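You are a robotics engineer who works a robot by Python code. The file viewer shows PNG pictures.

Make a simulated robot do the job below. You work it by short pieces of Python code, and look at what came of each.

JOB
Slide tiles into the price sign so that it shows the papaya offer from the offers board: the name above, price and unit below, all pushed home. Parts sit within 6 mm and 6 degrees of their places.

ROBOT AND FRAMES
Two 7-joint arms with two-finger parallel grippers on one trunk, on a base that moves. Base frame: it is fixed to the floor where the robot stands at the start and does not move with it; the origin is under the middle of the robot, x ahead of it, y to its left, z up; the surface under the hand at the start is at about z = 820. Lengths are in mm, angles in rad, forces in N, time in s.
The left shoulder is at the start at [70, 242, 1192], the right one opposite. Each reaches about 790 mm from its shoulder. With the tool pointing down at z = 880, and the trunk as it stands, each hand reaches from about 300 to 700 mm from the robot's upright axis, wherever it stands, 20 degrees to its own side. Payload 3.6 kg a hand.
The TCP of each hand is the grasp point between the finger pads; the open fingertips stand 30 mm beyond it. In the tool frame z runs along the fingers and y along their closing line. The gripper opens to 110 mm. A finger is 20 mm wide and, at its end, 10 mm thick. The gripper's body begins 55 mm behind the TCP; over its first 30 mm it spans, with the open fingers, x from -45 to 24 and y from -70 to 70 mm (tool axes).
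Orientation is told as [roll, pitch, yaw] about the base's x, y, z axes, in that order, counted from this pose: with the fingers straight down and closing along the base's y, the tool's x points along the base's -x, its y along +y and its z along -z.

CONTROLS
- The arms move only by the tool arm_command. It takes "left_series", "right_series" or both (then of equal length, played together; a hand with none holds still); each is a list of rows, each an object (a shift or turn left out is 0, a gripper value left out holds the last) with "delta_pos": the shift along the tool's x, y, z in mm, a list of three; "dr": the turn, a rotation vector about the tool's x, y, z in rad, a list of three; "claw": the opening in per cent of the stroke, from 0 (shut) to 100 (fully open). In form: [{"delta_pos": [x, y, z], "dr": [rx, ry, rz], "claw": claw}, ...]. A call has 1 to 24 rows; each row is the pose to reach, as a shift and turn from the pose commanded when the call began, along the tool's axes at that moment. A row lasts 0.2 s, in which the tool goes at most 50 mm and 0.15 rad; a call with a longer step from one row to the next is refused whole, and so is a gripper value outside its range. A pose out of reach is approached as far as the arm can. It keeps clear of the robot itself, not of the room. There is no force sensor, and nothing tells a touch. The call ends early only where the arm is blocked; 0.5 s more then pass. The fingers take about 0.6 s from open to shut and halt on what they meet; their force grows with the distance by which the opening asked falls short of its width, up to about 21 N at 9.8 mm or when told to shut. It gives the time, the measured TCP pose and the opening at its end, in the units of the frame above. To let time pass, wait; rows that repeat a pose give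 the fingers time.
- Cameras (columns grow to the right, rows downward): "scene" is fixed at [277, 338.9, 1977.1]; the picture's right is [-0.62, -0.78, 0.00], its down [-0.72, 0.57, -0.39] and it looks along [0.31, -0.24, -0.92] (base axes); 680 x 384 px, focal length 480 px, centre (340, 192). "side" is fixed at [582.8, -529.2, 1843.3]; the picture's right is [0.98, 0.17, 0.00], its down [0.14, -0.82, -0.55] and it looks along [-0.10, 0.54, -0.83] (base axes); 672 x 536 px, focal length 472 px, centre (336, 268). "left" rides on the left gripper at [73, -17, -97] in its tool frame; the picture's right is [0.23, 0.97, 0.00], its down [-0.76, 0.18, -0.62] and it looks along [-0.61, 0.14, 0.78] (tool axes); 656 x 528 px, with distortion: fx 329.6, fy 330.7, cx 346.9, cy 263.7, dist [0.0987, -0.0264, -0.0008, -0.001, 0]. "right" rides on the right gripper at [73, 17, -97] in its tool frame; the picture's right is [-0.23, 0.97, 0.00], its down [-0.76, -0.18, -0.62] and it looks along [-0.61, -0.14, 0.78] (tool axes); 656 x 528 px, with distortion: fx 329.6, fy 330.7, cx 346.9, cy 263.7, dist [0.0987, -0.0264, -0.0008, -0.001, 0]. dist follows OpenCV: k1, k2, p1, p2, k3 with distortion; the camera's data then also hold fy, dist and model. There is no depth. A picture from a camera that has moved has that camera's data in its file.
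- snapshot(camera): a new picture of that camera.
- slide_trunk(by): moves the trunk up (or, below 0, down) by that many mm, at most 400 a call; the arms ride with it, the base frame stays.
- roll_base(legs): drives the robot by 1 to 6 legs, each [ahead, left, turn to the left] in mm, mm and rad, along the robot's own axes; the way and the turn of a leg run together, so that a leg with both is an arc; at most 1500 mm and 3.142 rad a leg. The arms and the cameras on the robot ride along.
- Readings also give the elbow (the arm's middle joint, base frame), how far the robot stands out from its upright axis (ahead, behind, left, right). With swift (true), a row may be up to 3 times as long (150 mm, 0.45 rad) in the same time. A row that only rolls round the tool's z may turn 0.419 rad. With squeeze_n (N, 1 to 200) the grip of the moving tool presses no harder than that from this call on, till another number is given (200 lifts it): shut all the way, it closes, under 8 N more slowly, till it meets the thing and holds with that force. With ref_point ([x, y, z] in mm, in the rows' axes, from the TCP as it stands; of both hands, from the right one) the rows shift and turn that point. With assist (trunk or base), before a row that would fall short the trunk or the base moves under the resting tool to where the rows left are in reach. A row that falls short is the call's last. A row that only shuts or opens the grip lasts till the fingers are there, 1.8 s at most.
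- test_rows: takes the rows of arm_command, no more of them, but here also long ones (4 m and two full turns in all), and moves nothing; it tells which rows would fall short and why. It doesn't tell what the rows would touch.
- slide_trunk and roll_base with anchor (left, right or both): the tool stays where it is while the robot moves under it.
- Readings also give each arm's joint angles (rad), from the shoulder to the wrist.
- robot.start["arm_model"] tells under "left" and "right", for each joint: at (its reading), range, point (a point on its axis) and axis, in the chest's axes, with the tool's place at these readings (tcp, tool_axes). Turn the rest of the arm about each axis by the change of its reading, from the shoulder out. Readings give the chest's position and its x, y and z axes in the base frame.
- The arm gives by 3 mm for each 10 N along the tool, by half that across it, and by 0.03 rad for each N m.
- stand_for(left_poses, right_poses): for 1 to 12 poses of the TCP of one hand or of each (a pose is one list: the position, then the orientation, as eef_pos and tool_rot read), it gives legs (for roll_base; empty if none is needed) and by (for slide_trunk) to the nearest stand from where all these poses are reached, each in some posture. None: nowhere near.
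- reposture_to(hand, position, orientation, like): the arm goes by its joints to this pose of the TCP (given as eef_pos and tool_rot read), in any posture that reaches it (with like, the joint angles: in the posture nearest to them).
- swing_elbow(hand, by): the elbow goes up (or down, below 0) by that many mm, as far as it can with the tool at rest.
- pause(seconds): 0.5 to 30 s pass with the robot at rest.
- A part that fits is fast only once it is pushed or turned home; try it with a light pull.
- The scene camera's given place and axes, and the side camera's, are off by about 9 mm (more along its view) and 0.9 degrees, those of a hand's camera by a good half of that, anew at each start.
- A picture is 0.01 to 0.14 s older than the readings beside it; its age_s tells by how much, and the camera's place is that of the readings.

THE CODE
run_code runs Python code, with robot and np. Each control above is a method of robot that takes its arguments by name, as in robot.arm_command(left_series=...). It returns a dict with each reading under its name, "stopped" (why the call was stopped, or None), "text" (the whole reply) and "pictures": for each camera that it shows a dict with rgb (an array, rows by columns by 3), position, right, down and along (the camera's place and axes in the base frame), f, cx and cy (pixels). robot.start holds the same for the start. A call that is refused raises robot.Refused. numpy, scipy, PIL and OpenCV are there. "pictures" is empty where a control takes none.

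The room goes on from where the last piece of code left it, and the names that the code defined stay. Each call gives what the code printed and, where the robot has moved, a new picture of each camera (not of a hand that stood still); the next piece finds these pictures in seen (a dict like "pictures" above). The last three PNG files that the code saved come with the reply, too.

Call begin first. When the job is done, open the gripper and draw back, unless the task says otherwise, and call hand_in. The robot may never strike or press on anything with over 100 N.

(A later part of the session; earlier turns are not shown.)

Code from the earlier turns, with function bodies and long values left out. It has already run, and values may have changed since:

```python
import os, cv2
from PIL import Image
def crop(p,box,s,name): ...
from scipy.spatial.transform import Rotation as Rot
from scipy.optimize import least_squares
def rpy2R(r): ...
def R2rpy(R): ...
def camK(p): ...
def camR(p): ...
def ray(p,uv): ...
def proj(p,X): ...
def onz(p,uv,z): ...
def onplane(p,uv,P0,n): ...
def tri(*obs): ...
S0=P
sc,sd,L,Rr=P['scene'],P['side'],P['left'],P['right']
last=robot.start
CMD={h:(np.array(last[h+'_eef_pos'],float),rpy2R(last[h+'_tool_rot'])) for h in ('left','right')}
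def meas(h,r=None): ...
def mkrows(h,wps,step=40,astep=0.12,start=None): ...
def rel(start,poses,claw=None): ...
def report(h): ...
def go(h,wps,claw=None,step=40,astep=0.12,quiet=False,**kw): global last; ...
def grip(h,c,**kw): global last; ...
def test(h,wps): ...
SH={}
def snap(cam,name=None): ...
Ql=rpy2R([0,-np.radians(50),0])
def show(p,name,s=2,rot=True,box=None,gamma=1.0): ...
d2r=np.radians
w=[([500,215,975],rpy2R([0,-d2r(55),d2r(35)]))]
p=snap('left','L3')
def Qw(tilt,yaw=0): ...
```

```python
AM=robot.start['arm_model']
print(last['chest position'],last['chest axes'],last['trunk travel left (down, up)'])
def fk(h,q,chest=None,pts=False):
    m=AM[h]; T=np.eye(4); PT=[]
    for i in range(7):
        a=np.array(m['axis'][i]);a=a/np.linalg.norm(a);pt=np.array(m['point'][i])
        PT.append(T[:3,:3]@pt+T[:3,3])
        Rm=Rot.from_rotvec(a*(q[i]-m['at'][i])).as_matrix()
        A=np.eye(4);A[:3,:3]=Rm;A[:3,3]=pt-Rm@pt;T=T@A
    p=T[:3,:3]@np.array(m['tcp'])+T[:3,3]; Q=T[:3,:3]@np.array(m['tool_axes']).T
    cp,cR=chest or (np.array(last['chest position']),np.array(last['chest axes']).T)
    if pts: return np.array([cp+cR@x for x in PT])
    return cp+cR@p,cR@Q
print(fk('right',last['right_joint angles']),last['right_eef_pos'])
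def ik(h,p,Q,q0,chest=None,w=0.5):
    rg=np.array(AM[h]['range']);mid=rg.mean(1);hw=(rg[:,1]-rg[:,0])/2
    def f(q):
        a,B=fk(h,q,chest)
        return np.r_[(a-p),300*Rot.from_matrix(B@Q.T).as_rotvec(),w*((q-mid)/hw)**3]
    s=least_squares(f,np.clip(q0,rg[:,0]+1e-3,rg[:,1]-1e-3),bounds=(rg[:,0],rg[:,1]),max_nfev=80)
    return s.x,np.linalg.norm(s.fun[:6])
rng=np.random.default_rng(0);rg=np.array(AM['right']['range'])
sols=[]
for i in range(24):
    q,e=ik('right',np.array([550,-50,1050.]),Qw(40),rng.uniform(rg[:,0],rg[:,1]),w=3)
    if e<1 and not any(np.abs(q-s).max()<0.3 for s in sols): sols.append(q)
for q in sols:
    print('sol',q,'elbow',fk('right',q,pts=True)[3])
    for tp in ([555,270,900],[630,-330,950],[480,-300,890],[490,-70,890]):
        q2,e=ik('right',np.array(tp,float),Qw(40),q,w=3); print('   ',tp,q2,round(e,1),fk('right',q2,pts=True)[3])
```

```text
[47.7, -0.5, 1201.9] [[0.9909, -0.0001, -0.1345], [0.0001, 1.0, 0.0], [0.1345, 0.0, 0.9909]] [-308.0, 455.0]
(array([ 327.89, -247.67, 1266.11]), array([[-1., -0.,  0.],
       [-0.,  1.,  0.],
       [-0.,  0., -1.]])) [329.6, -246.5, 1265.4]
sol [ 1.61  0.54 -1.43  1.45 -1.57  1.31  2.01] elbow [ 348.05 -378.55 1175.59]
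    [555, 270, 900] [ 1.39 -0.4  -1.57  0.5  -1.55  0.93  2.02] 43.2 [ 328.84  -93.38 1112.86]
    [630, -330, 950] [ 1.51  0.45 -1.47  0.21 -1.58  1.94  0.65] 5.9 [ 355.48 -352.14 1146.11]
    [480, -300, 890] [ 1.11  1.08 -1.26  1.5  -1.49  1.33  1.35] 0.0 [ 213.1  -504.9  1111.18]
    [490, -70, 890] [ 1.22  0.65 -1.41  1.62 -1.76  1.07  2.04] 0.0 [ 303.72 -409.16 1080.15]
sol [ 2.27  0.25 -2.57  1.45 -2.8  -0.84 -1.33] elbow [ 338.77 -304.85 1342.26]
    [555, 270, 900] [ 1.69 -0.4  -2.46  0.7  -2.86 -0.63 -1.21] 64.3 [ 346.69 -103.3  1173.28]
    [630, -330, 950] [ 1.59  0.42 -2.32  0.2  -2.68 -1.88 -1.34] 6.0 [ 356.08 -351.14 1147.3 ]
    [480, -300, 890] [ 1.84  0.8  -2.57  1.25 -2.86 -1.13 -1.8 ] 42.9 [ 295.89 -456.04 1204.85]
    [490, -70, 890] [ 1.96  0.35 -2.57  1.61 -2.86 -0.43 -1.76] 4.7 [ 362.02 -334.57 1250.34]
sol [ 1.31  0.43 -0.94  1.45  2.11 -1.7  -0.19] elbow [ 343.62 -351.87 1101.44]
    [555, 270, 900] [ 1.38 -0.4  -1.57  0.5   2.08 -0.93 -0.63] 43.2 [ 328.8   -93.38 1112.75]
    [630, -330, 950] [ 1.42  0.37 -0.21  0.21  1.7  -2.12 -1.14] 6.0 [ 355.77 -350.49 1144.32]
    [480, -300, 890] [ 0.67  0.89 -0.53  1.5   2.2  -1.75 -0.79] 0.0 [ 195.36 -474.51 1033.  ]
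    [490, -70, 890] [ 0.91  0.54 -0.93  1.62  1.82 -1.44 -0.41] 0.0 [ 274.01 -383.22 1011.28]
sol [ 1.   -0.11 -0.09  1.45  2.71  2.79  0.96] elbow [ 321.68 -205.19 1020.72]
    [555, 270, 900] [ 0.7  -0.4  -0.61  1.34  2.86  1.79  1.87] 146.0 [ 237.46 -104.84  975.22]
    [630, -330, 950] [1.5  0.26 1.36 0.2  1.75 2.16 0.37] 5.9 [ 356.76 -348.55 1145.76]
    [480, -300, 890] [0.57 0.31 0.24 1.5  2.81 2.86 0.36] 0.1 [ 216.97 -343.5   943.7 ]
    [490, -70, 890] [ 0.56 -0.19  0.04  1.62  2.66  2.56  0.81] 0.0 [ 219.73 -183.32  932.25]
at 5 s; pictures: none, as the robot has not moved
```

```python
print('edge',onz(sd,(212,500),820),onz(sd,(348,115),820),onz(sc,(345,340),820),onz(sc,(560,183),820))
def chest_for(x,y,th,dz):
    Rz=Rot.from_euler('z',th).as_matrix()
    cp=np.array([x,y,0])+Rz@np.array([47,0,1196+dz]); return cp,Rz@np.array(robot.start['chest axes']).T
tps=([555,290,900],[555,200,960],[630,-330,950],[630,-330,1020],[480,-300,890],[490,-70,890],[560,-370,915])
for st in [(50,50,0.26,-100),(40,60,0.35,-100),(30,80,0.3,-100),(60,60,0.2,-100)]:
    ch=chest_for(*st); print(st)
    for tp in tps:
        q2,e=ik('right',np.array(tp,float),Qw(35),sols[0],chest=ch,w=3); print('   ',tp,q2,round(e,1),fk('right',q2,ch,pts=True)[3])
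```

```text
edge [ 320.84 -443.31  820.  ] [400.01 738.24 820.  ] [362.98 255.45 820.  ] [ 319.17 -438.72  820.  ]
(50, 50, 0.26, -100)
    [555, 290, 900] [ 1.52  0.13 -1.41  1.28 -2.01  1.23  2.6 ] 0.0 [ 477.05  -97.28 1039.78]
    [555, 200, 960] [ 1.55  0.4  -1.28  1.61 -2.03  1.41  2.59] 0.0 [ 486.6  -183.45 1054.26]
    [630, -330, 950] [ 1.58  1.37 -1.36  1.19 -1.64  1.93  1.05] 0.0 [ 341.12 -432.85 1087.57]
    [630, -330, 1020] [ 1.86  1.34 -1.48  1.15 -1.76  2.14  1.02] 0.0 [ 347.97 -427.95 1111.21]
    [480, -300, 890] [ 0.76  1.9  -1.03  1.92 -1.08  1.2   1.24] 0.0 [ 222.72 -468.14 1164.45]
    [490, -70, 890] [ 1.05  1.31 -1.01  2.23 -1.81  1.24  2.29] 0.0 [ 341.61 -427.46 1041.32]
    [560, -370, 915] [ 0.13  1.78 -0.34  1.41 -1.12  1.57  0.95] 0.0 [ 282.21 -456.11 1148.91]
(40, 60, 0.35, -100)
    [555, 290, 900] [ 1.46  0.28 -1.31  1.42 -2.12  1.3   2.62] 0.0 [ 487.17  -98.54 1023.68]
    [555, 200, 960] [ 1.5   0.55 -1.21  1.71 -2.07  1.46  2.59] 0.0 [ 492.17 -182.23 1043.76]
    [630, -330, 950] [ 1.43  1.49 -1.21  1.16 -1.66  1.97  0.98] 0.0 [ 341.94 -415.52 1088.57]
    [630, -330, 1020] [ 1.82  1.45 -1.4   1.12 -1.85  2.23  0.93] 0.0 [ 350.6  -410.1  1105.49]
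    [480, -300, 890] [ 0.89  2.   -1.23  1.89 -1.01  1.21  1.12] 0.0 [ 224.68 -443.52 1177.65]
    [490, -70, 890] [ 0.83  1.5  -0.84  2.26 -1.69  1.13  2.24] 0.0 [ 332.08 -420.17 1071.57]
    [560, -370, 915] [ 0.46  1.85 -0.77  1.36 -1.03  1.57  0.84] 0.0 [ 289.51 -431.59 1162.36]
(30, 80, 0.3, -100)
    [555, 290, 900] [ 1.5   0.27 -1.37  1.37 -2.02  1.26  2.56] 0.0 [ 470.27  -94.91 1034.16]
    [555, 200, 960] [ 1.55  0.54 -1.28  1.65 -1.97  1.41  2.54] 0.0 [ 472.12 -180.06 1057.11]
    [630, -330, 950] [ 1.66  1.35 -1.44  0.97 -1.69  2.04  0.85] 0.0 [ 345.48 -387.23 1091.83]
    [630, -330, 1020] [ 1.96  1.31 -1.59  0.92 -1.84  2.26  0.79] 0.0 [ 352.02 -381.19 1118.98]
    [480, -300, 890] [ 0.77  1.92 -1.08  1.78 -1.03  1.29  1.08] 0.0 [ 218.41 -430.95 1167.71]
    [490, -70, 890] [ 1.    1.44 -0.98  2.17 -1.67  1.2   2.13] 0.0 [ 311.82 -406.37 1063.78]
    [560, -370, 915] [ 0.02  1.78 -0.3   1.21 -1.1   1.68  0.78] 0.0 [ 288.42 -414.13 1147.21]
(60, 60, 0.2, -100)
    [555, 290, 900] [ 1.53  0.07 -1.43  1.28 -1.99  1.22  2.59] 0.0 [ 474.76  -96.75 1042.06]
    [555, 200, 960] [ 1.57  0.35 -1.31  1.6  -2.01  1.4   2.58] 0.0 [ 483.6  -183.35 1057.3 ]
    [630, -330, 950] [ 1.63  1.3  -1.42  1.16 -1.64  1.93  1.03] 0.0 [ 341.18 -428.   1089.  ]
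    [630, -330, 1020] [ 1.89  1.27 -1.52  1.12 -1.73  2.13  1.  ] 0.0 [ 347.17 -423.16 1115.88]
    [480, -300, 890] [ 0.65  1.85 -0.89  1.9  -1.11  1.24  1.24] 0.0 [ 219.28 -466.94 1157.34]
    [490, -70, 890] [ 1.12  1.25 -1.08  2.21 -1.81  1.27  2.26] 0.0 [ 337.1  -424.61 1037.22]
    [560, -370, 915] [ 1.05  1.54 -0.96  1.38 -1.54  1.82  1.  ] 0.0 [ 271.43 -461.05 1085.62]
at 5 s; pictures: none, as the robot has not moved
```

```python
a=snap('side');b=snap('scene')
def ov(p,box,s,name,polys,gamma=0.6,rot=False):
    A=(255*(np.asarray(p['rgb'])/255.)**gamma).astype(np.uint8)[box[1]:box[3],box[0]:box[2]]
    A=cv2.resize(A,None,fx=s,fy=s,interpolation=cv2.INTER_CUBIC)
    for X,col in polys:
        uv=(proj(p,X)+0.5-np.array(box[:2]))*s-0.5
        if len(uv)==1: cv2.circle(A,tuple(int(round(v)) for v in uv[0]),3,col,1)
        else: cv2.polylines(A,[np.round(uv*16).astype(np.int32)],False,col,1,cv2.LINE_AA,4)
    if rot: A=A[::-1,::-1]
    Image.fromarray(A).save(name)
t=np.linspace(0,2*np.pi,60)
circ=lambda r,z:np.c_[r*np.cos(t),r*np.sin(t),z+0*t]
ov(a,(60,220,340,536),3.5,'a.png',[(circ(270,100),(255,0,0)),(circ(270,300),(255,255,0))],0.45)
ov(b,(330,200,680,384),3.5,'b.png',[(circ(270,100),(255,0,0)),(circ(270,300),(255,255,0))],0.45)
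```

```text
at 5 s; pictures: a.png, b.png
```

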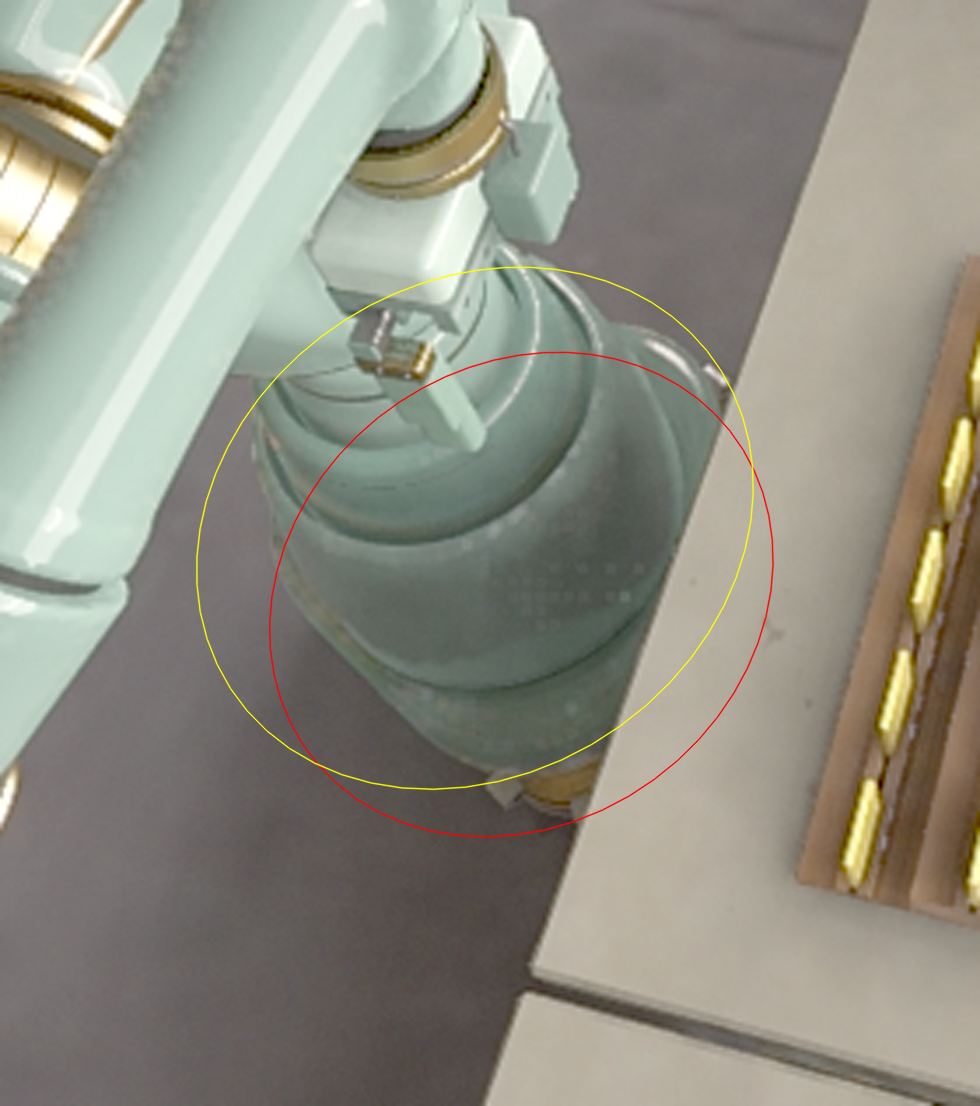

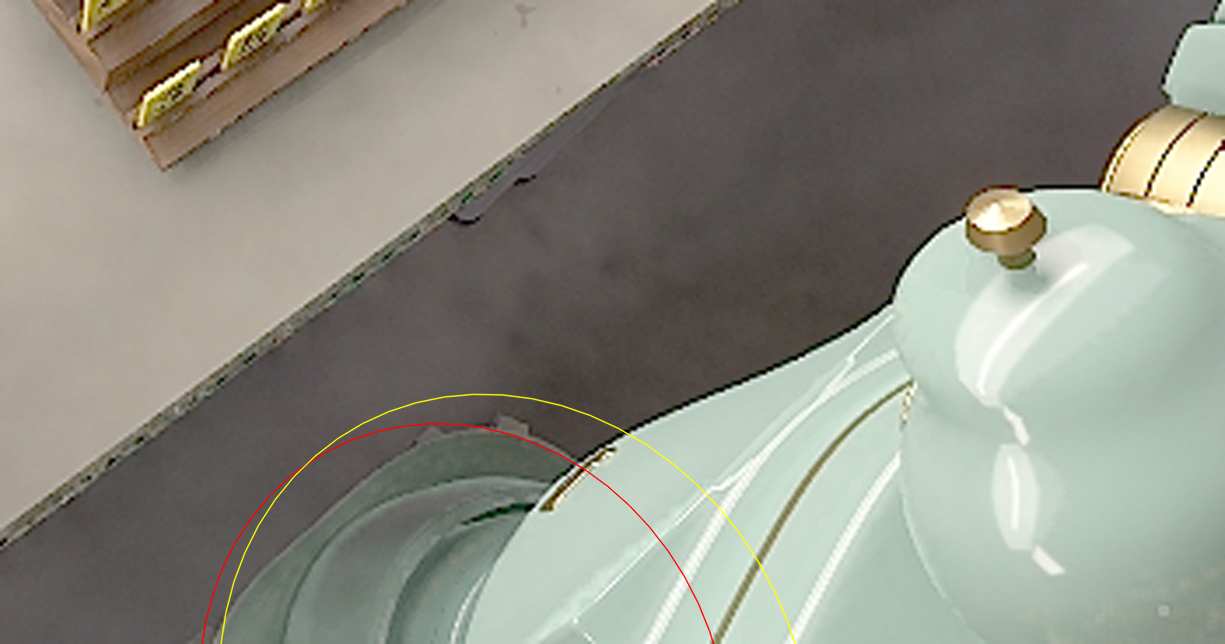

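```python
go('left',[([420,400,1130],rpy2R([0,-d2r(45),d2r(-25)]))])
last=robot.roll_base(legs=[[20,70,0],[0,0,0.28]]); print(last['stopped'])
last=robot.slide_trunk(by=-80); print(last['text'])
for h in CMD: CMD[h]=meas(h)
for q0 in (sols[0],sols[2]):
  for tp in tps+([500,-80,1120],):
    q2,e=ik('right',np.array(tp,float),Qw(35),q0,w=3); print('   ',tp,q2,round(e,1),fk('right',q2,pts=True)[3])
```

```text
left t=5.8 pos [ 419.9  402.9 1127.8] err [-0.1  2.9 -2.2] roterr(deg) [ 0.16 -0.05  0.01] gap 110.1 stopped None
None
clock: 9.6
left_eef_pos: [312.4, 571.0, 1049.4]
left_tool_rot: [0.003, -0.783, -0.161]
left_finger_gap: 110.1
left_joint angles: [1.098, 2.014, -0.833, 2.281, 2.14, -0.799, 0.084]
left_elbow: [-108.4, 588.2, 1207.0]
right_eef_pos: [404.0, -75.7, 1186.4]
right_tool_rot: [0.0, -0.002, 0.28]
right_finger_gap: 110.1
right_joint angles: [2.545, 1.007, -1.484, 2.11, -1.812, 2.531, -2.876]
right_elbow: [377.6, -337.7, 1250.4]
trunk travel left (down, up): [-235.0, 528.0]
robot x, y, heading: [17.9, 71.3, 0.285]
stands out: [473.0, 303.0, 604.0, 554.0]
chest position: [92.7, 90.2, 1121.6]
chest axes: [[0.9399, 0.269, -0.2105], [-0.2752, 0.9614, -0.0002], [0.2023, 0.0581, 0.9776]]
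    [555, 290, 900] [ 1.5   0.23 -1.35  1.4  -2.1   1.25  2.59] 0.0 [ 477.61  -97.25 1036.65]
    [555, 200, 960] [ 1.53  0.51 -1.24  1.7  -2.07  1.42  2.57] 0.0 [ 481.25 -182.35 1055.52]
    [630, -330, 950] [ 1.57  1.38 -1.34  1.08 -1.63  1.93  0.93] 0.0 [ 342.73 -402.91 1106.38]
    [630, -330, 1020] [ 1.86  1.37 -1.46  1.06 -1.78  2.15  0.9 ] 0.0 [ 347.02 -400.23 1128.24]
    [480, -300, 890] [ 0.77  1.91 -1.09  1.83 -0.99  1.18  1.08] 0.0 [ 231.66 -436.51 1191.9 ]
    [490, -70, 890] [ 0.98  1.41 -0.97  2.21 -1.73  1.14  2.18] 0.0 [ 321.43 -412.22 1076.89]
    [560, -370, 915] [ 0.14  1.76 -0.38  1.29 -1.08  1.58  0.81] 0.0 [ 291.76 -424.8  1165.23]
    [500, -80, 1120] [ 1.86  1.34 -1.1   2.05 -1.56  1.8   2.13] 0.0 [ 351.98 -396.37 1138.28]
    [555, 290, 900] [ 1.41  0.21 -1.21  1.4   1.67 -1.37  0.16] 0.0 [ 469.44  -92.13 1012.95]
    [555, 200, 960] [ 1.46  0.48 -1.14  1.7   1.86 -1.51  0.26] 0.0 [ 477.85 -176.8  1037.74]
    [630, -330, 950] [ 1.01  1.28 -0.51  1.08  2.62 -2.18 -0.75] 0.0 [ 346.87 -395.07 1064.35]
    [630, -330, 1020] [ 1.51  1.34 -0.97  1.06  2.8  -2.28 -0.63] 0.1 [ 351.64 -397.22 1107.96]
    [480, -300, 890] [-0.46  1.08  0.82  1.83  2.48 -1.99 -0.68] 0.0 [ 194.2  -428.49 1004.24]
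    [490, -70, 890] [ 0.69  1.36 -0.64  2.21  2.02 -1.23 -0.3 ] 0.0 [ 316.85 -410.65 1055.84]
    [560, -370, 915] [ 0.01  1.34  0.37  1.29  2.63 -2.09 -0.88] 0.0 [ 275.81 -427.12 1052.22]
    [500, -80, 1120] [ 1.79  1.33 -1.02  2.05  2.71 -1.83  0.13] 0.0 [ 354.4  -395.04 1133.9 ]
at 10 s; pictures: scene, right, left, side
```

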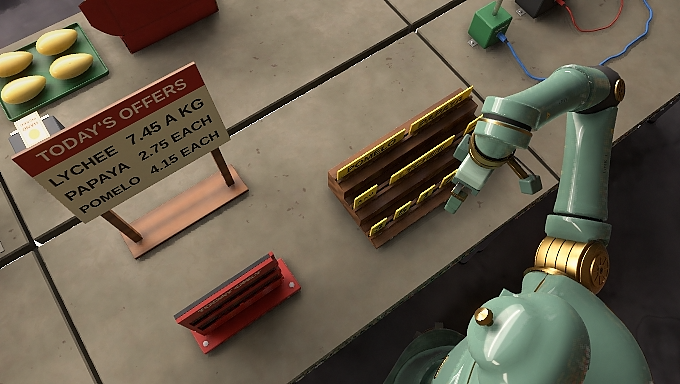

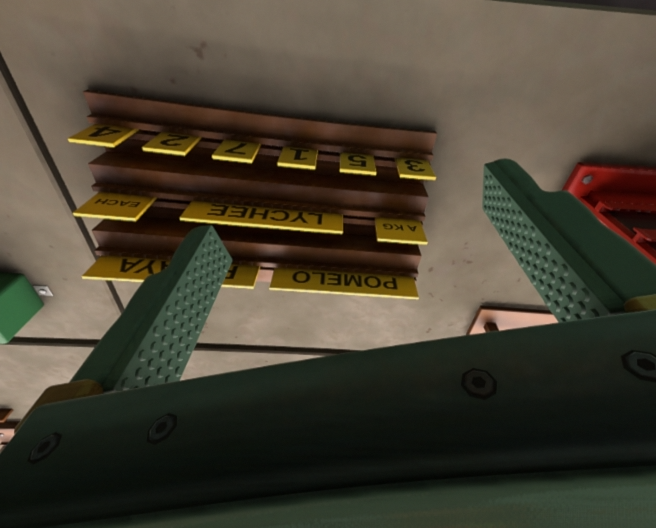

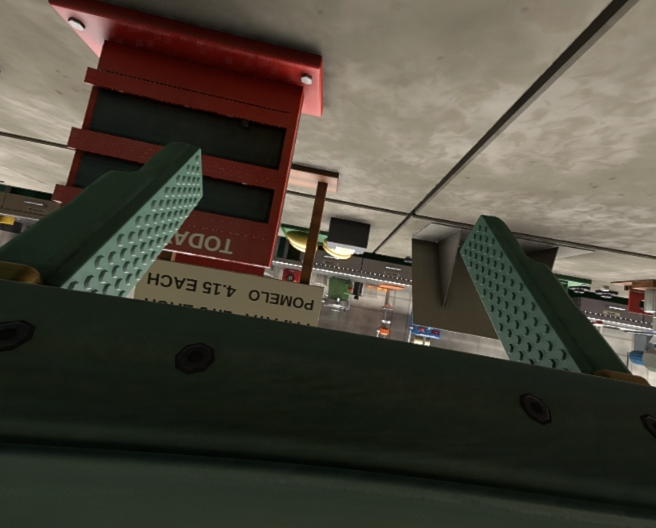

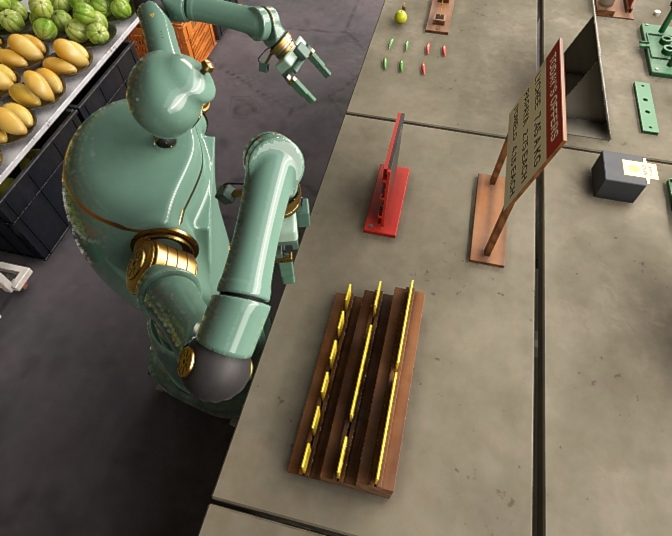

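```python
SH['R0']=S0['right'];SH['L0']=S0['left']
snap('right','R1');snap('left','L4')
last=robot.reposture_to(hand='right',position=[500,-80,1170],orientation=[0,-d2r(35),d2r(90)],like=[1.95,1.3,-1.2,2.05,-1.56,1.8,2.1])
print(last['text']); CMD['right']=(np.array([500,-80,1170.]),Qw(35)); report('right')
```

```text
clock: 14.7
left_eef_pos: [314.2, 572.8, 1050.0]
left_tool_rot: [0.002, -0.783, -0.161]
left_finger_gap: 110.1
left_joint angles: [1.086, 2.032, -0.81, 2.281, 2.169, -0.798, 0.068]
left_elbow: [-106.0, 583.9, 1205.0]
right_eef_pos: [499.8, -79.7, 1170.0]
right_tool_rot: [0.003, -0.614, 1.567]
right_finger_gap: 110.1
right_joint angles: [2.063, 1.267, -1.154, 1.941, -1.564, 1.955, 2.107]
right_elbow: [367.3, -383.6, 1158.9]
trunk travel left (down, up): [-235.0, 528.0]
robot x, y, heading: [17.9, 71.3, 0.285]
stands out: [490.0, 303.0, 602.0, 601.0]
chest position: [95.1, 92.4, 1116.9]
chest axes: [[0.9385, 0.2685, -0.2169], [-0.2751, 0.9614, -0.0001], [0.2085, 0.0598, 0.9762]]
right t=14.7 pos [ 499.8  -79.7 1170. ] err [-0.2  0.3  0. ] roterr(deg) [ 0.18  0.14 -0.12] gap 110.1 stopped None
at 15 s; pictures: scene, right, side
```

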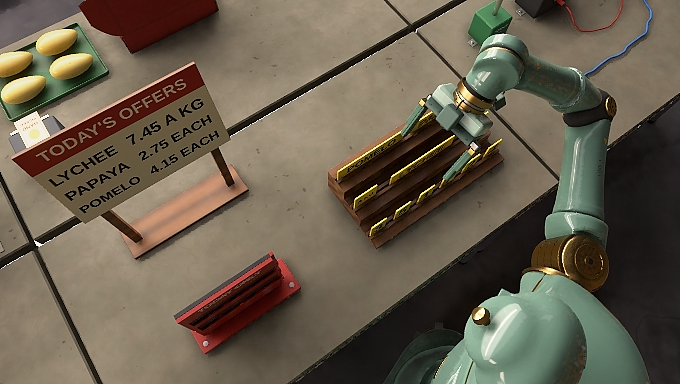

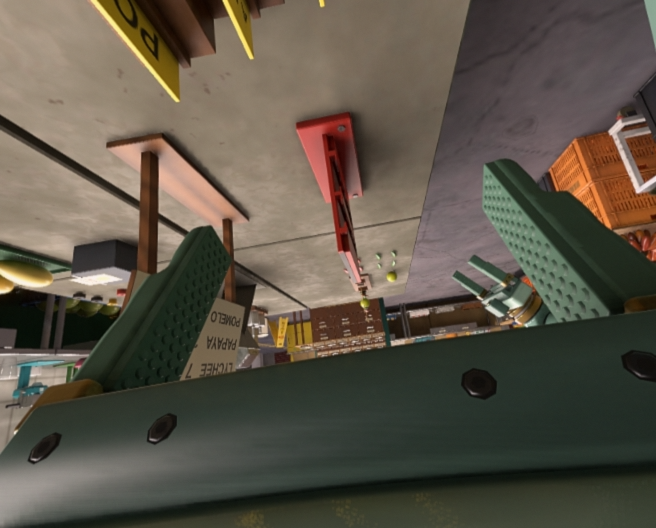

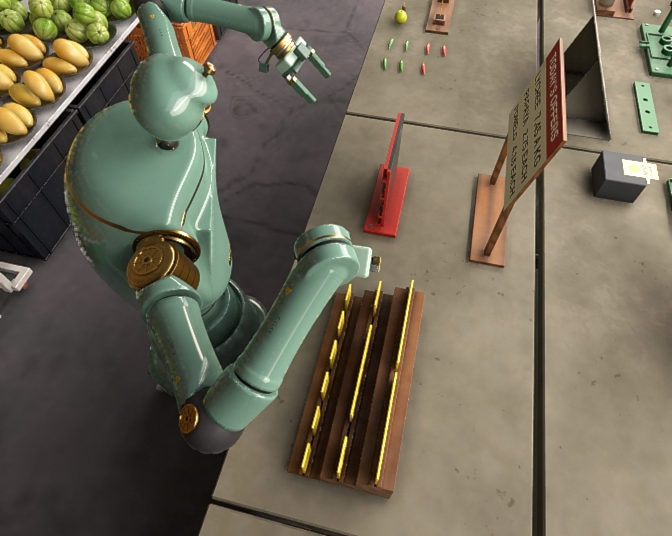

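```python
snap('right','R2')
def info(h): print('  q',np.array(last[h+'_joint angles']),'elbow',last[h+'_elbow'])
w=[([550,170,1060],Qw(35))]
test('right',w); go('right',w); info('right'); p=snap('right','R3')
w=[([555,220,990],Qw(40))]
test('right',w); go('right',w); info('right'); p=snap('right','R4'); show(p,'a.png',4,box=(230,0,480,330),gamma=0.6)
```

```text
every row is in reach
right t=16.5 pos [ 552.9  170.  1059.8] err [ 2.9  0.  -0.2] roterr(deg) [0.01 0.23 0.06] gap 110.1 stopped None
  q [ 1.85  0.61 -1.32  1.74 -1.81  1.47  2.57] elbow [483.4, -208.9, 1132.4]
every row is in reach
right t=17.7 pos [556.3 220.1 989.6] err [ 1.3  0.1 -0.4] roterr(deg) [-0.01 -0.09  0.05] gap 110.1 stopped None
  q [ 1.67  0.51 -1.33  1.69 -1.91  1.26  2.64] elbow [490.8, -178.6, 1083.3]
at 18 s; pictures: scene, right, side, a.png
```

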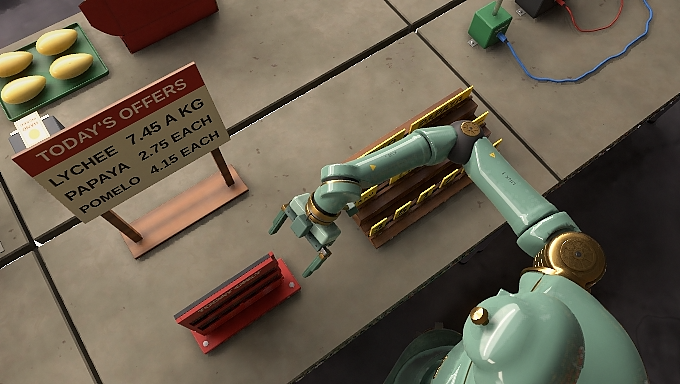

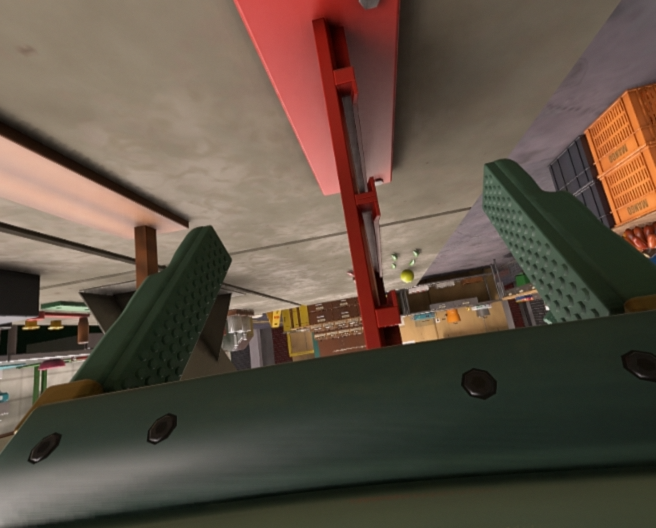

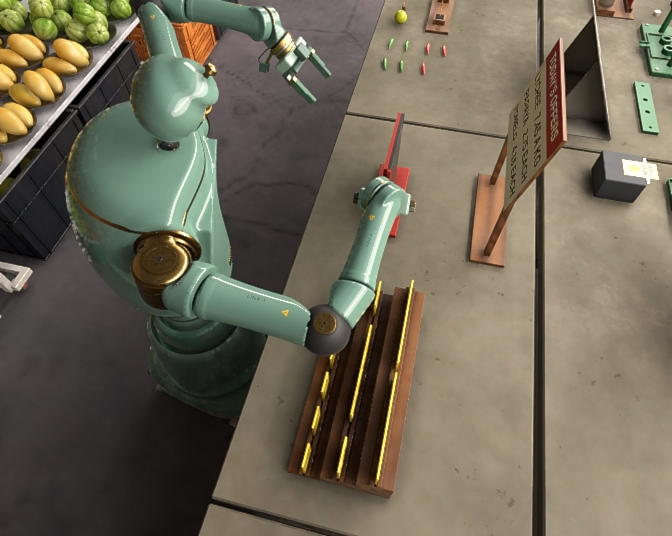

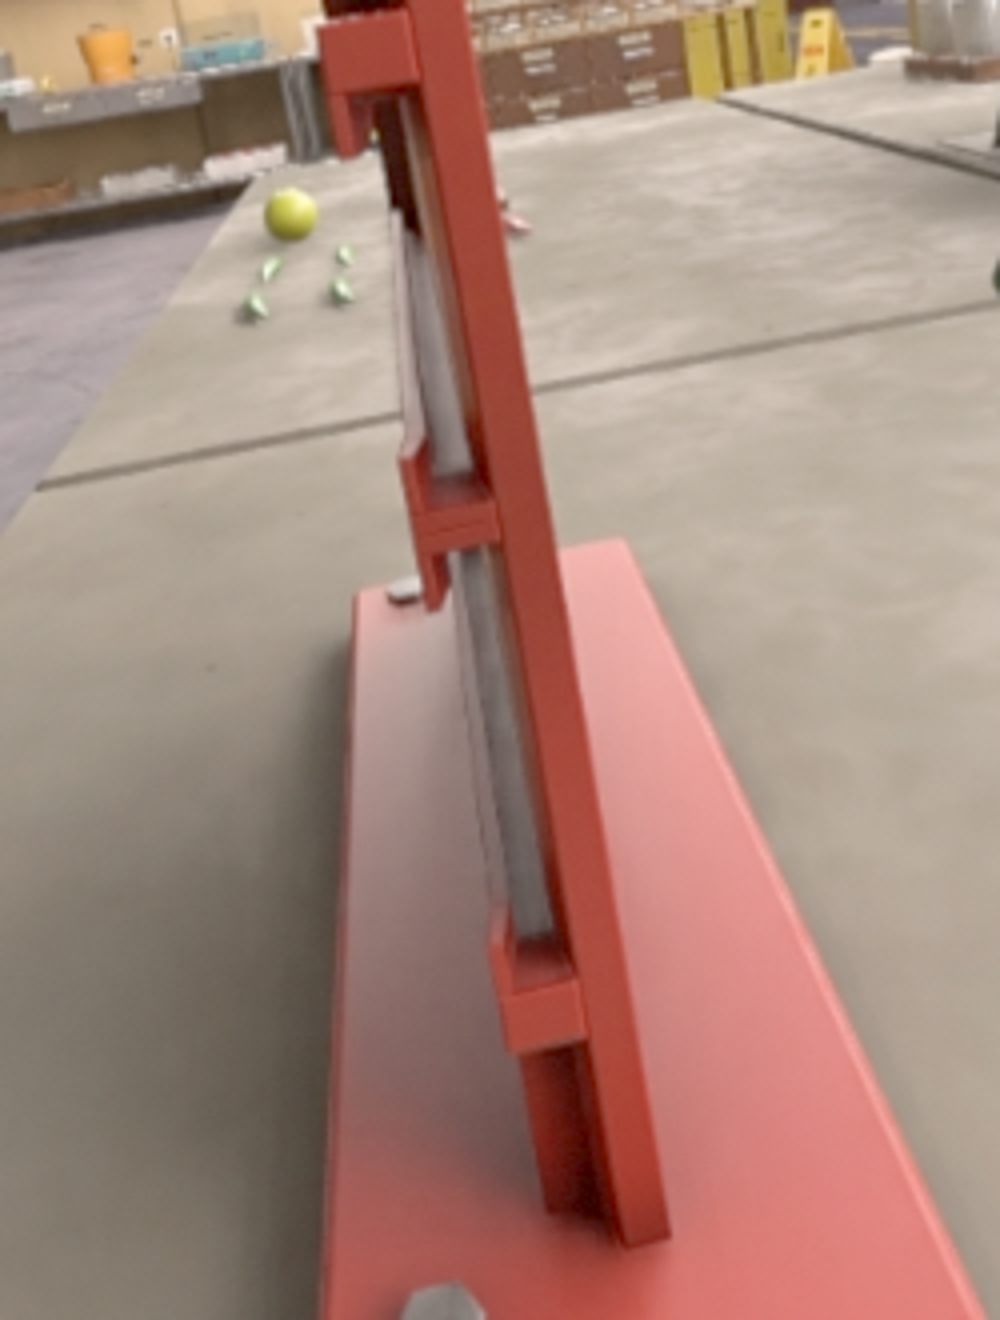

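```python
def wait(s=0.5):
    global last
    last=robot.pause(seconds=s)
def shot(h,name):
    global last
    r=robot.snapshot(camera=h); p=r['pictures'][h]
    if h+'_eef_pos' in r: last=r
    p['tcp']=meas(h); SH[name]=p; return p
r=robot.snapshot(camera='right'); print(r.keys())
wait(); report('right')
go('right',[([558,245,965],Qw(40))]); wait(); report('right'); info('right'); p=shot('right','R5'); show(p,'a.png',4,box=(230,20,480,350),gamma=0.6)
go('right',[([562,245,915],Qw(38))]); wait(); report('right'); info('right'); p=shot('right','R6'); show(p,'b.png',4,box=(230,20,480,350),gamma=0.6)
```

```text
dict_keys(['stopped', 'text', 'taken', 'pictures'])
right t=18.2 pos [556.3 220.1 989.5] err [ 1.3  0.1 -0.5] roterr(deg) [-0.01 -0.09  0.05] gap 110.1 stopped None
right t=18.8 pos [558.9 245.9 967.2] err [0.9 0.9 2.2] roterr(deg) [-0.06 -0.    0.07] gap 110.1 stopped None
right t=19.3 pos [558.6 243.6 965.3] err [ 0.6 -1.4  0.3] roterr(deg) [-0.01 -0.09  0.05] gap 110.1 stopped None
  q [ 1.63  0.43 -1.35  1.62 -1.94  1.22  2.65] elbow [493.0, -155.8, 1072.6]
right t=20.8 pos [562.2 243.7 916.2] err [ 0.2 -1.3  1.2] roterr(deg) [-0.07  0.09  0.14] gap 110.1 stopped None
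right t=21.3 pos [561.9 243.2 916.7] err [-0.1 -1.8  1.7] roterr(deg) [-0.07  0.18  0.21] gap 110.1 stopped None
  q [ 1.56  0.42 -1.4   1.58 -1.98  1.17  2.62] elbow [488.1, -153.6, 1046.8]
at 21 s; pictures: scene, right, side, a.png, b.png
```

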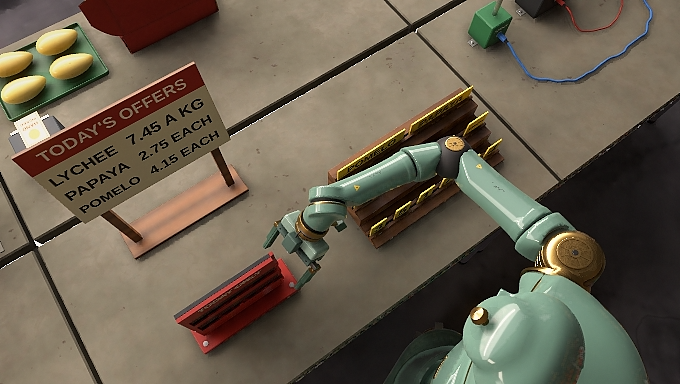

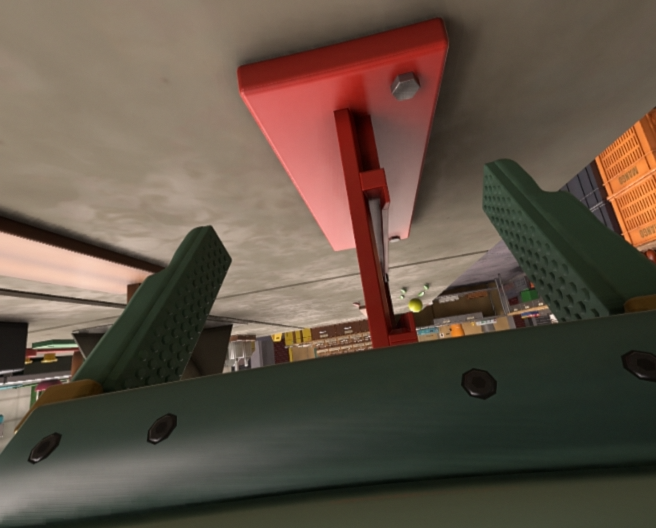

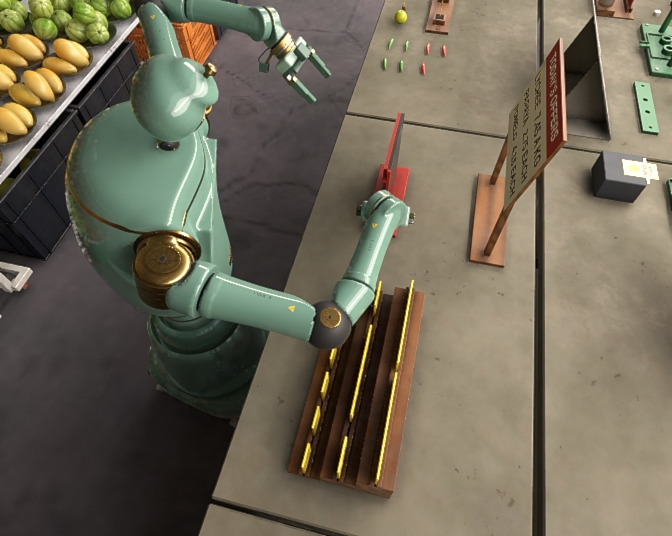

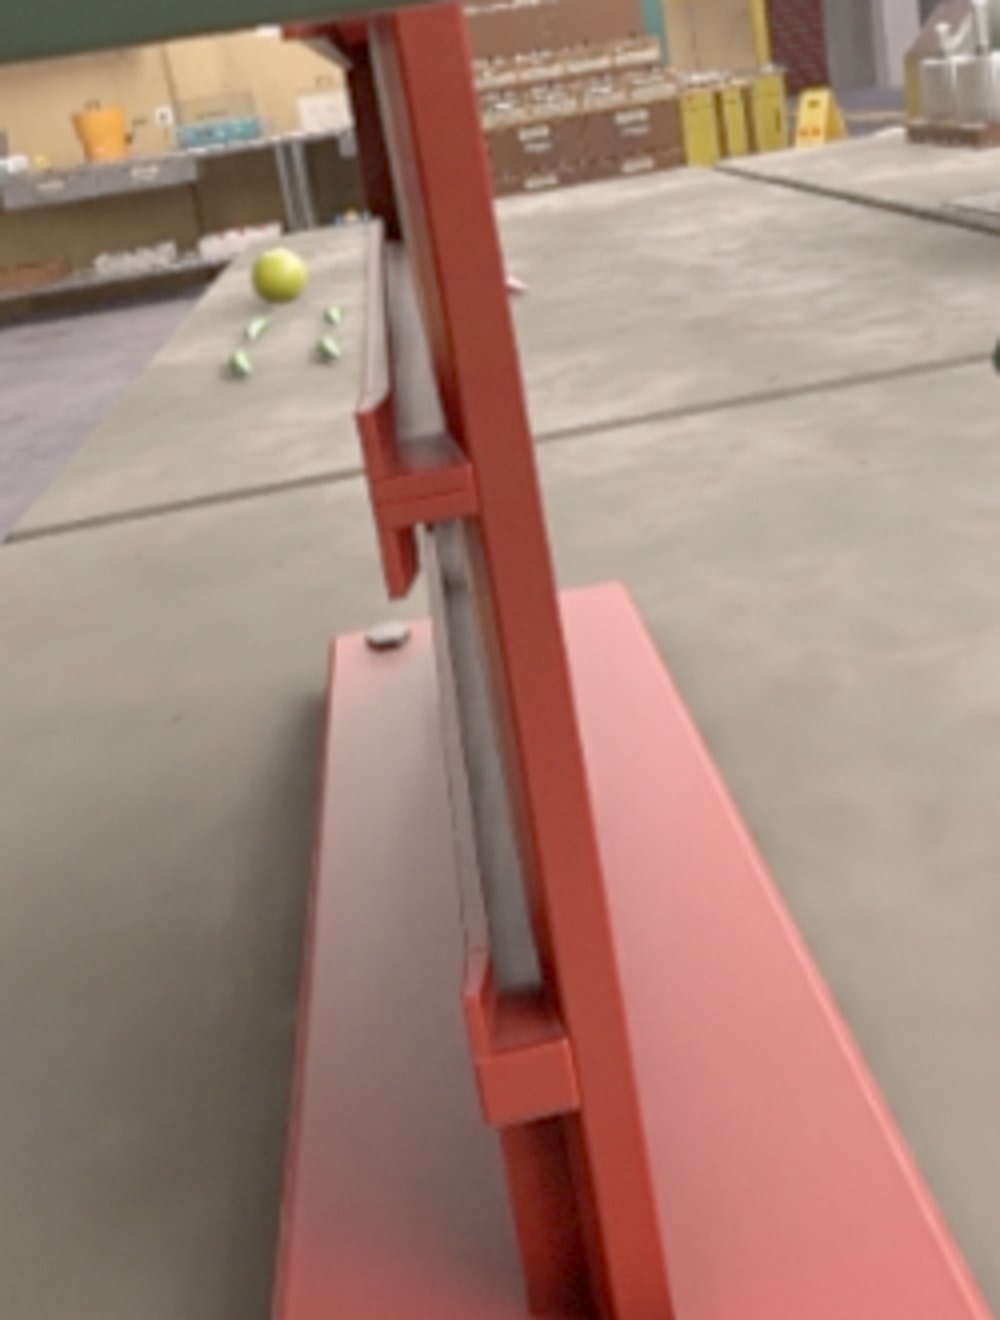

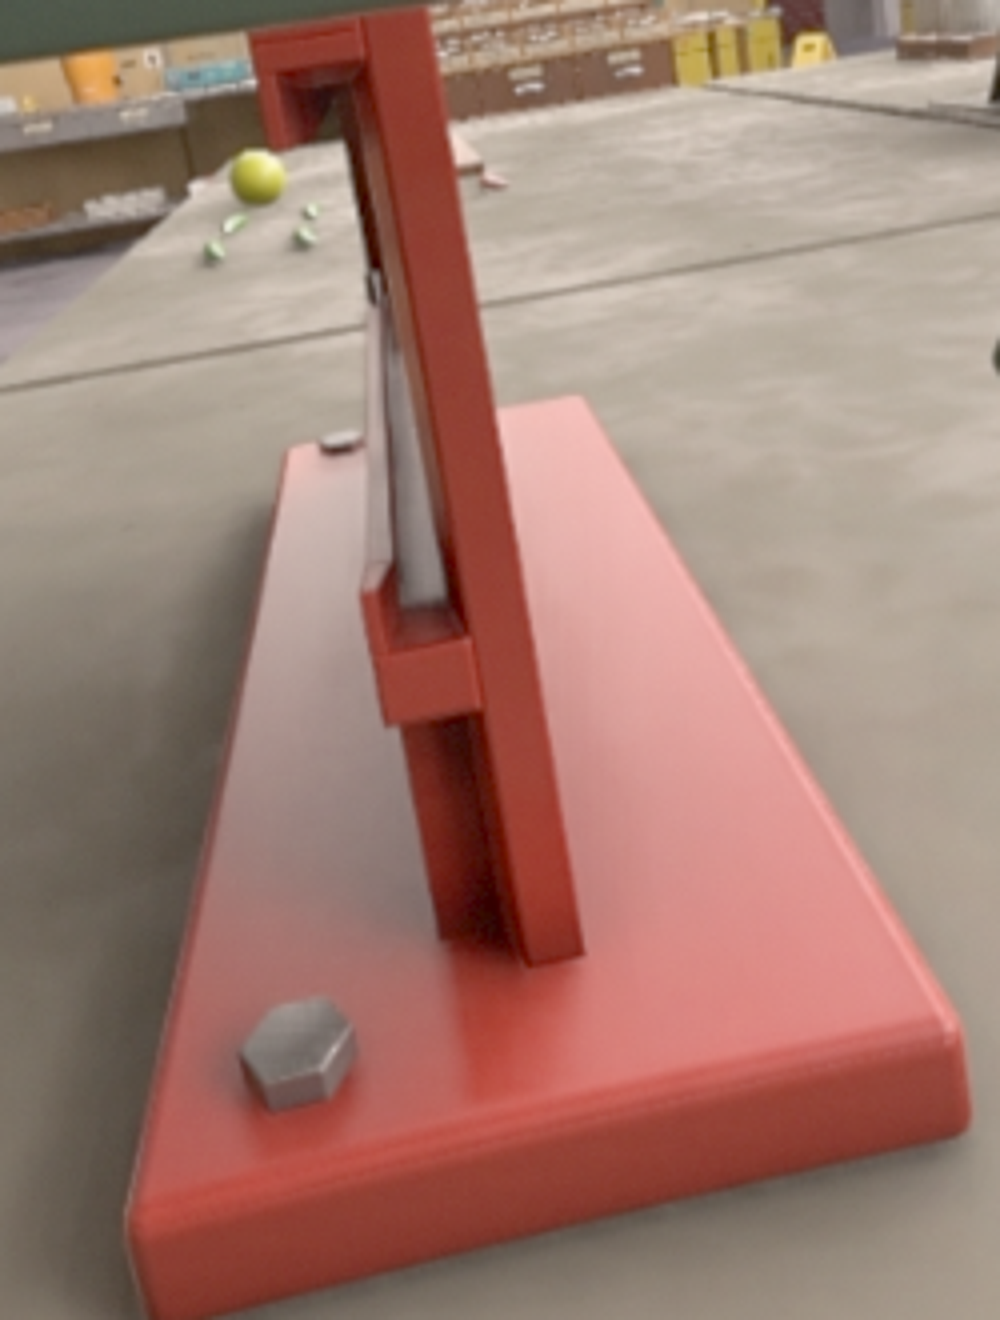

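```python
go('right',[([555,215,1010],Qw(38))])
def Qg(roll,tilt,yaw): return rpy2R([d2r(roll),-d2r(tilt),d2r(yaw)])
V={'R7':([600,200,1020],Qg(0,30,112)),'R8':([520,200,1010],Qg(0,25,72)),'R9':([555,230,1060],Qg(15,10,90)),'R10':([555,190,1040],Qg(-20,30,90))}
for k,w in V.items():
    r=test('right',[w])
    if 'every row' in r['text']:
        go('right',[w],quiet=True); wait(); report('right'); info('right'); shot('right',k)
def mont(keys,name,cols=2,gamma=0.7,s=1):
    ims=[(255*(np.asarray(SH[k]['rgb'])[:400]/255.)**gamma).astype(np.uint8)[::-1,::-1] for k in keys if k in SH]
    while len(ims)%cols: ims.append(ims[0]*0)
    Image.fromarray(np.vstack([np.hstack(ims[i:i+cols]) for i in range(0,len(ims),cols)])).save(name)
mont(list(V),'a.png')
```

```text
right t=22.4 pos [ 557.8  213.  1010.2] err [ 2.8 -2.   0.2] roterr(deg) [-0.07  0.05  0.1 ] gap 110.1 stopped None
every row is in reach
right t=24.3 pos [ 601.1  199.2 1020.3] err [ 1.1 -0.8  0.3] roterr(deg) [-0.07  0.08 -0.33] gap 110.1 stopped None
  q [ 1.85  0.37 -1.42  1.24 -1.7   1.65  1.84] elbow [493.3, -139.5, 1132.5]
every row is in reach
right t=26.5 pos [ 519.6  199.8 1010.3] err [-0.4 -0.2  0.3] roterr(deg) [-0.04  0.12 -0.22] gap 110.1 stopped None
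  q [ 1.7   0.43 -1.25  1.83 -2.29  1.76  2.99] elbow [490.7, -155.6, 1098.5]
every row is in reach
right t=28.5 pos [ 553.7  230.  1061.6] err [-1.3  0.   1.6] roterr(deg) [-0.03  0.12 -0.14] gap 110.1 stopped None
  q [ 1.97  0.1  -1.44  1.01 -1.92  2.13  2.08] elbow [475.1, -57.5, 1174.2]
every row is in reach
right t=30.6 pos [ 555.1  189.1 1041.7] err [ 0.1 -0.9  1.7] roterr(deg) [-0.09  0.15 -0.07] gap 110.1 stopped None
  q [ 1.77  0.5  -1.29  1.9  -2.4   1.64  2.84] elbow [488.1, -177.1, 1118.7]
at 31 s; pictures: scene, right, side, a.png
```

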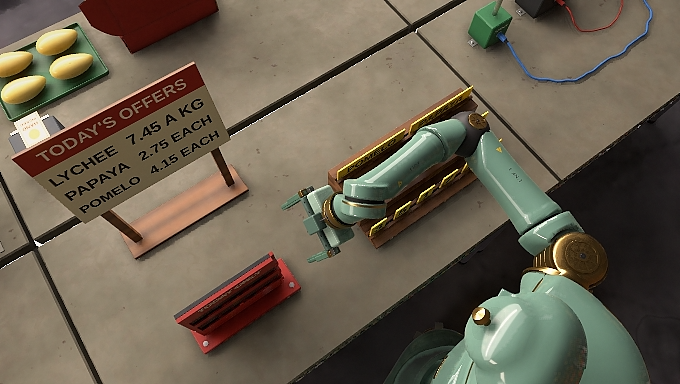

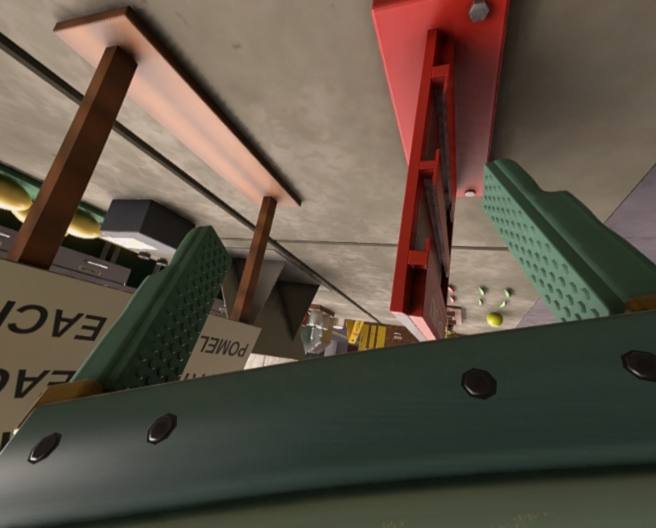

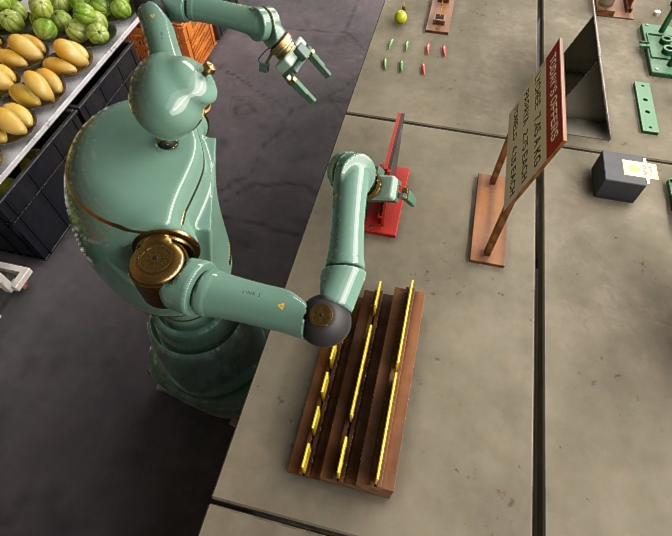

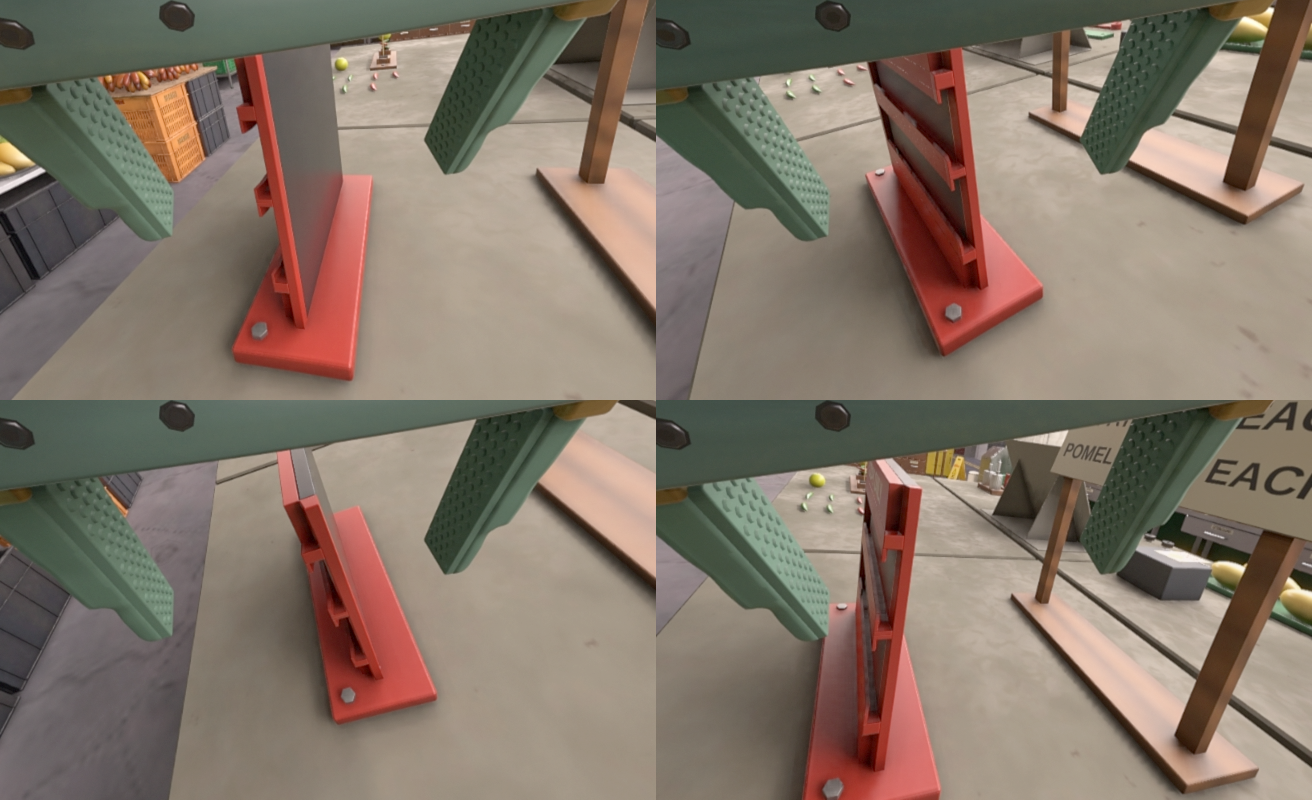

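```python
go('right',[([540,100,1100],Qw(30))],quiet=True)
V={'R11':([520,-150,1070],Qg(0,10,90)),'R12':([500,-290,1040],Qg(0,10,70)),'R13':([540,-260,1060],Qg(0,15,25)),'R14':([600,-360,1050],Qg(0,25,80))}
for k,w in V.items():
    r=test('right',[w])
    if 'every row' in r['text']:
        go('right',[w],quiet=True); wait(); report('right'); info('right'); shot('right',k)
mont(list(V),'a.png')
```

```text
every row is in reach
right t=34.7 pos [ 520.4 -151.3 1069. ] err [ 0.4 -1.3 -1. ] roterr(deg) [-0.03  0.11 -0.2 ] gap 110.1 stopped None
  q [ 1.98  1.33 -1.3   2.   -2.05  2.28  1.79] elbow [357.9, -394.0, 1140.3]
every row is in reach
right t=36.6 pos [ 499.9 -290.2 1038.4] err [-0.1 -0.2 -1.6] roterr(deg) [ 0.26 -0.03  0.14] gap 110.1 stopped None
  q [ 1.92  1.72 -1.29  1.99 -2.13  2.27  1.7 ] elbow [247.4, -439.8, 1116.8]
every row is in reach
right t=39.0 pos [ 539.2 -260.  1058.6] err [-0.8  0.  -1.4] roterr(deg) [ 0.28  0.05 -0.06] gap 110.1 stopped None
  q [ 1.94  1.62 -1.26  2.02 -2.19  2.15  2.66] elbow [280.3, -432.1, 1119.6]
every row is in reach
right t=41.8 pos [ 599.8 -361.1 1050.9] err [-0.2 -1.1  0.9] roterr(deg) [-0.17  0.14  0.03] gap 110.1 stopped None
  q [ 1.84  1.5  -1.25  1.26 -2.07  2.27  1.08] elbow [314.2, -419.4, 1125.3]
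at 42 s; pictures: scene, right, side, a.png
```

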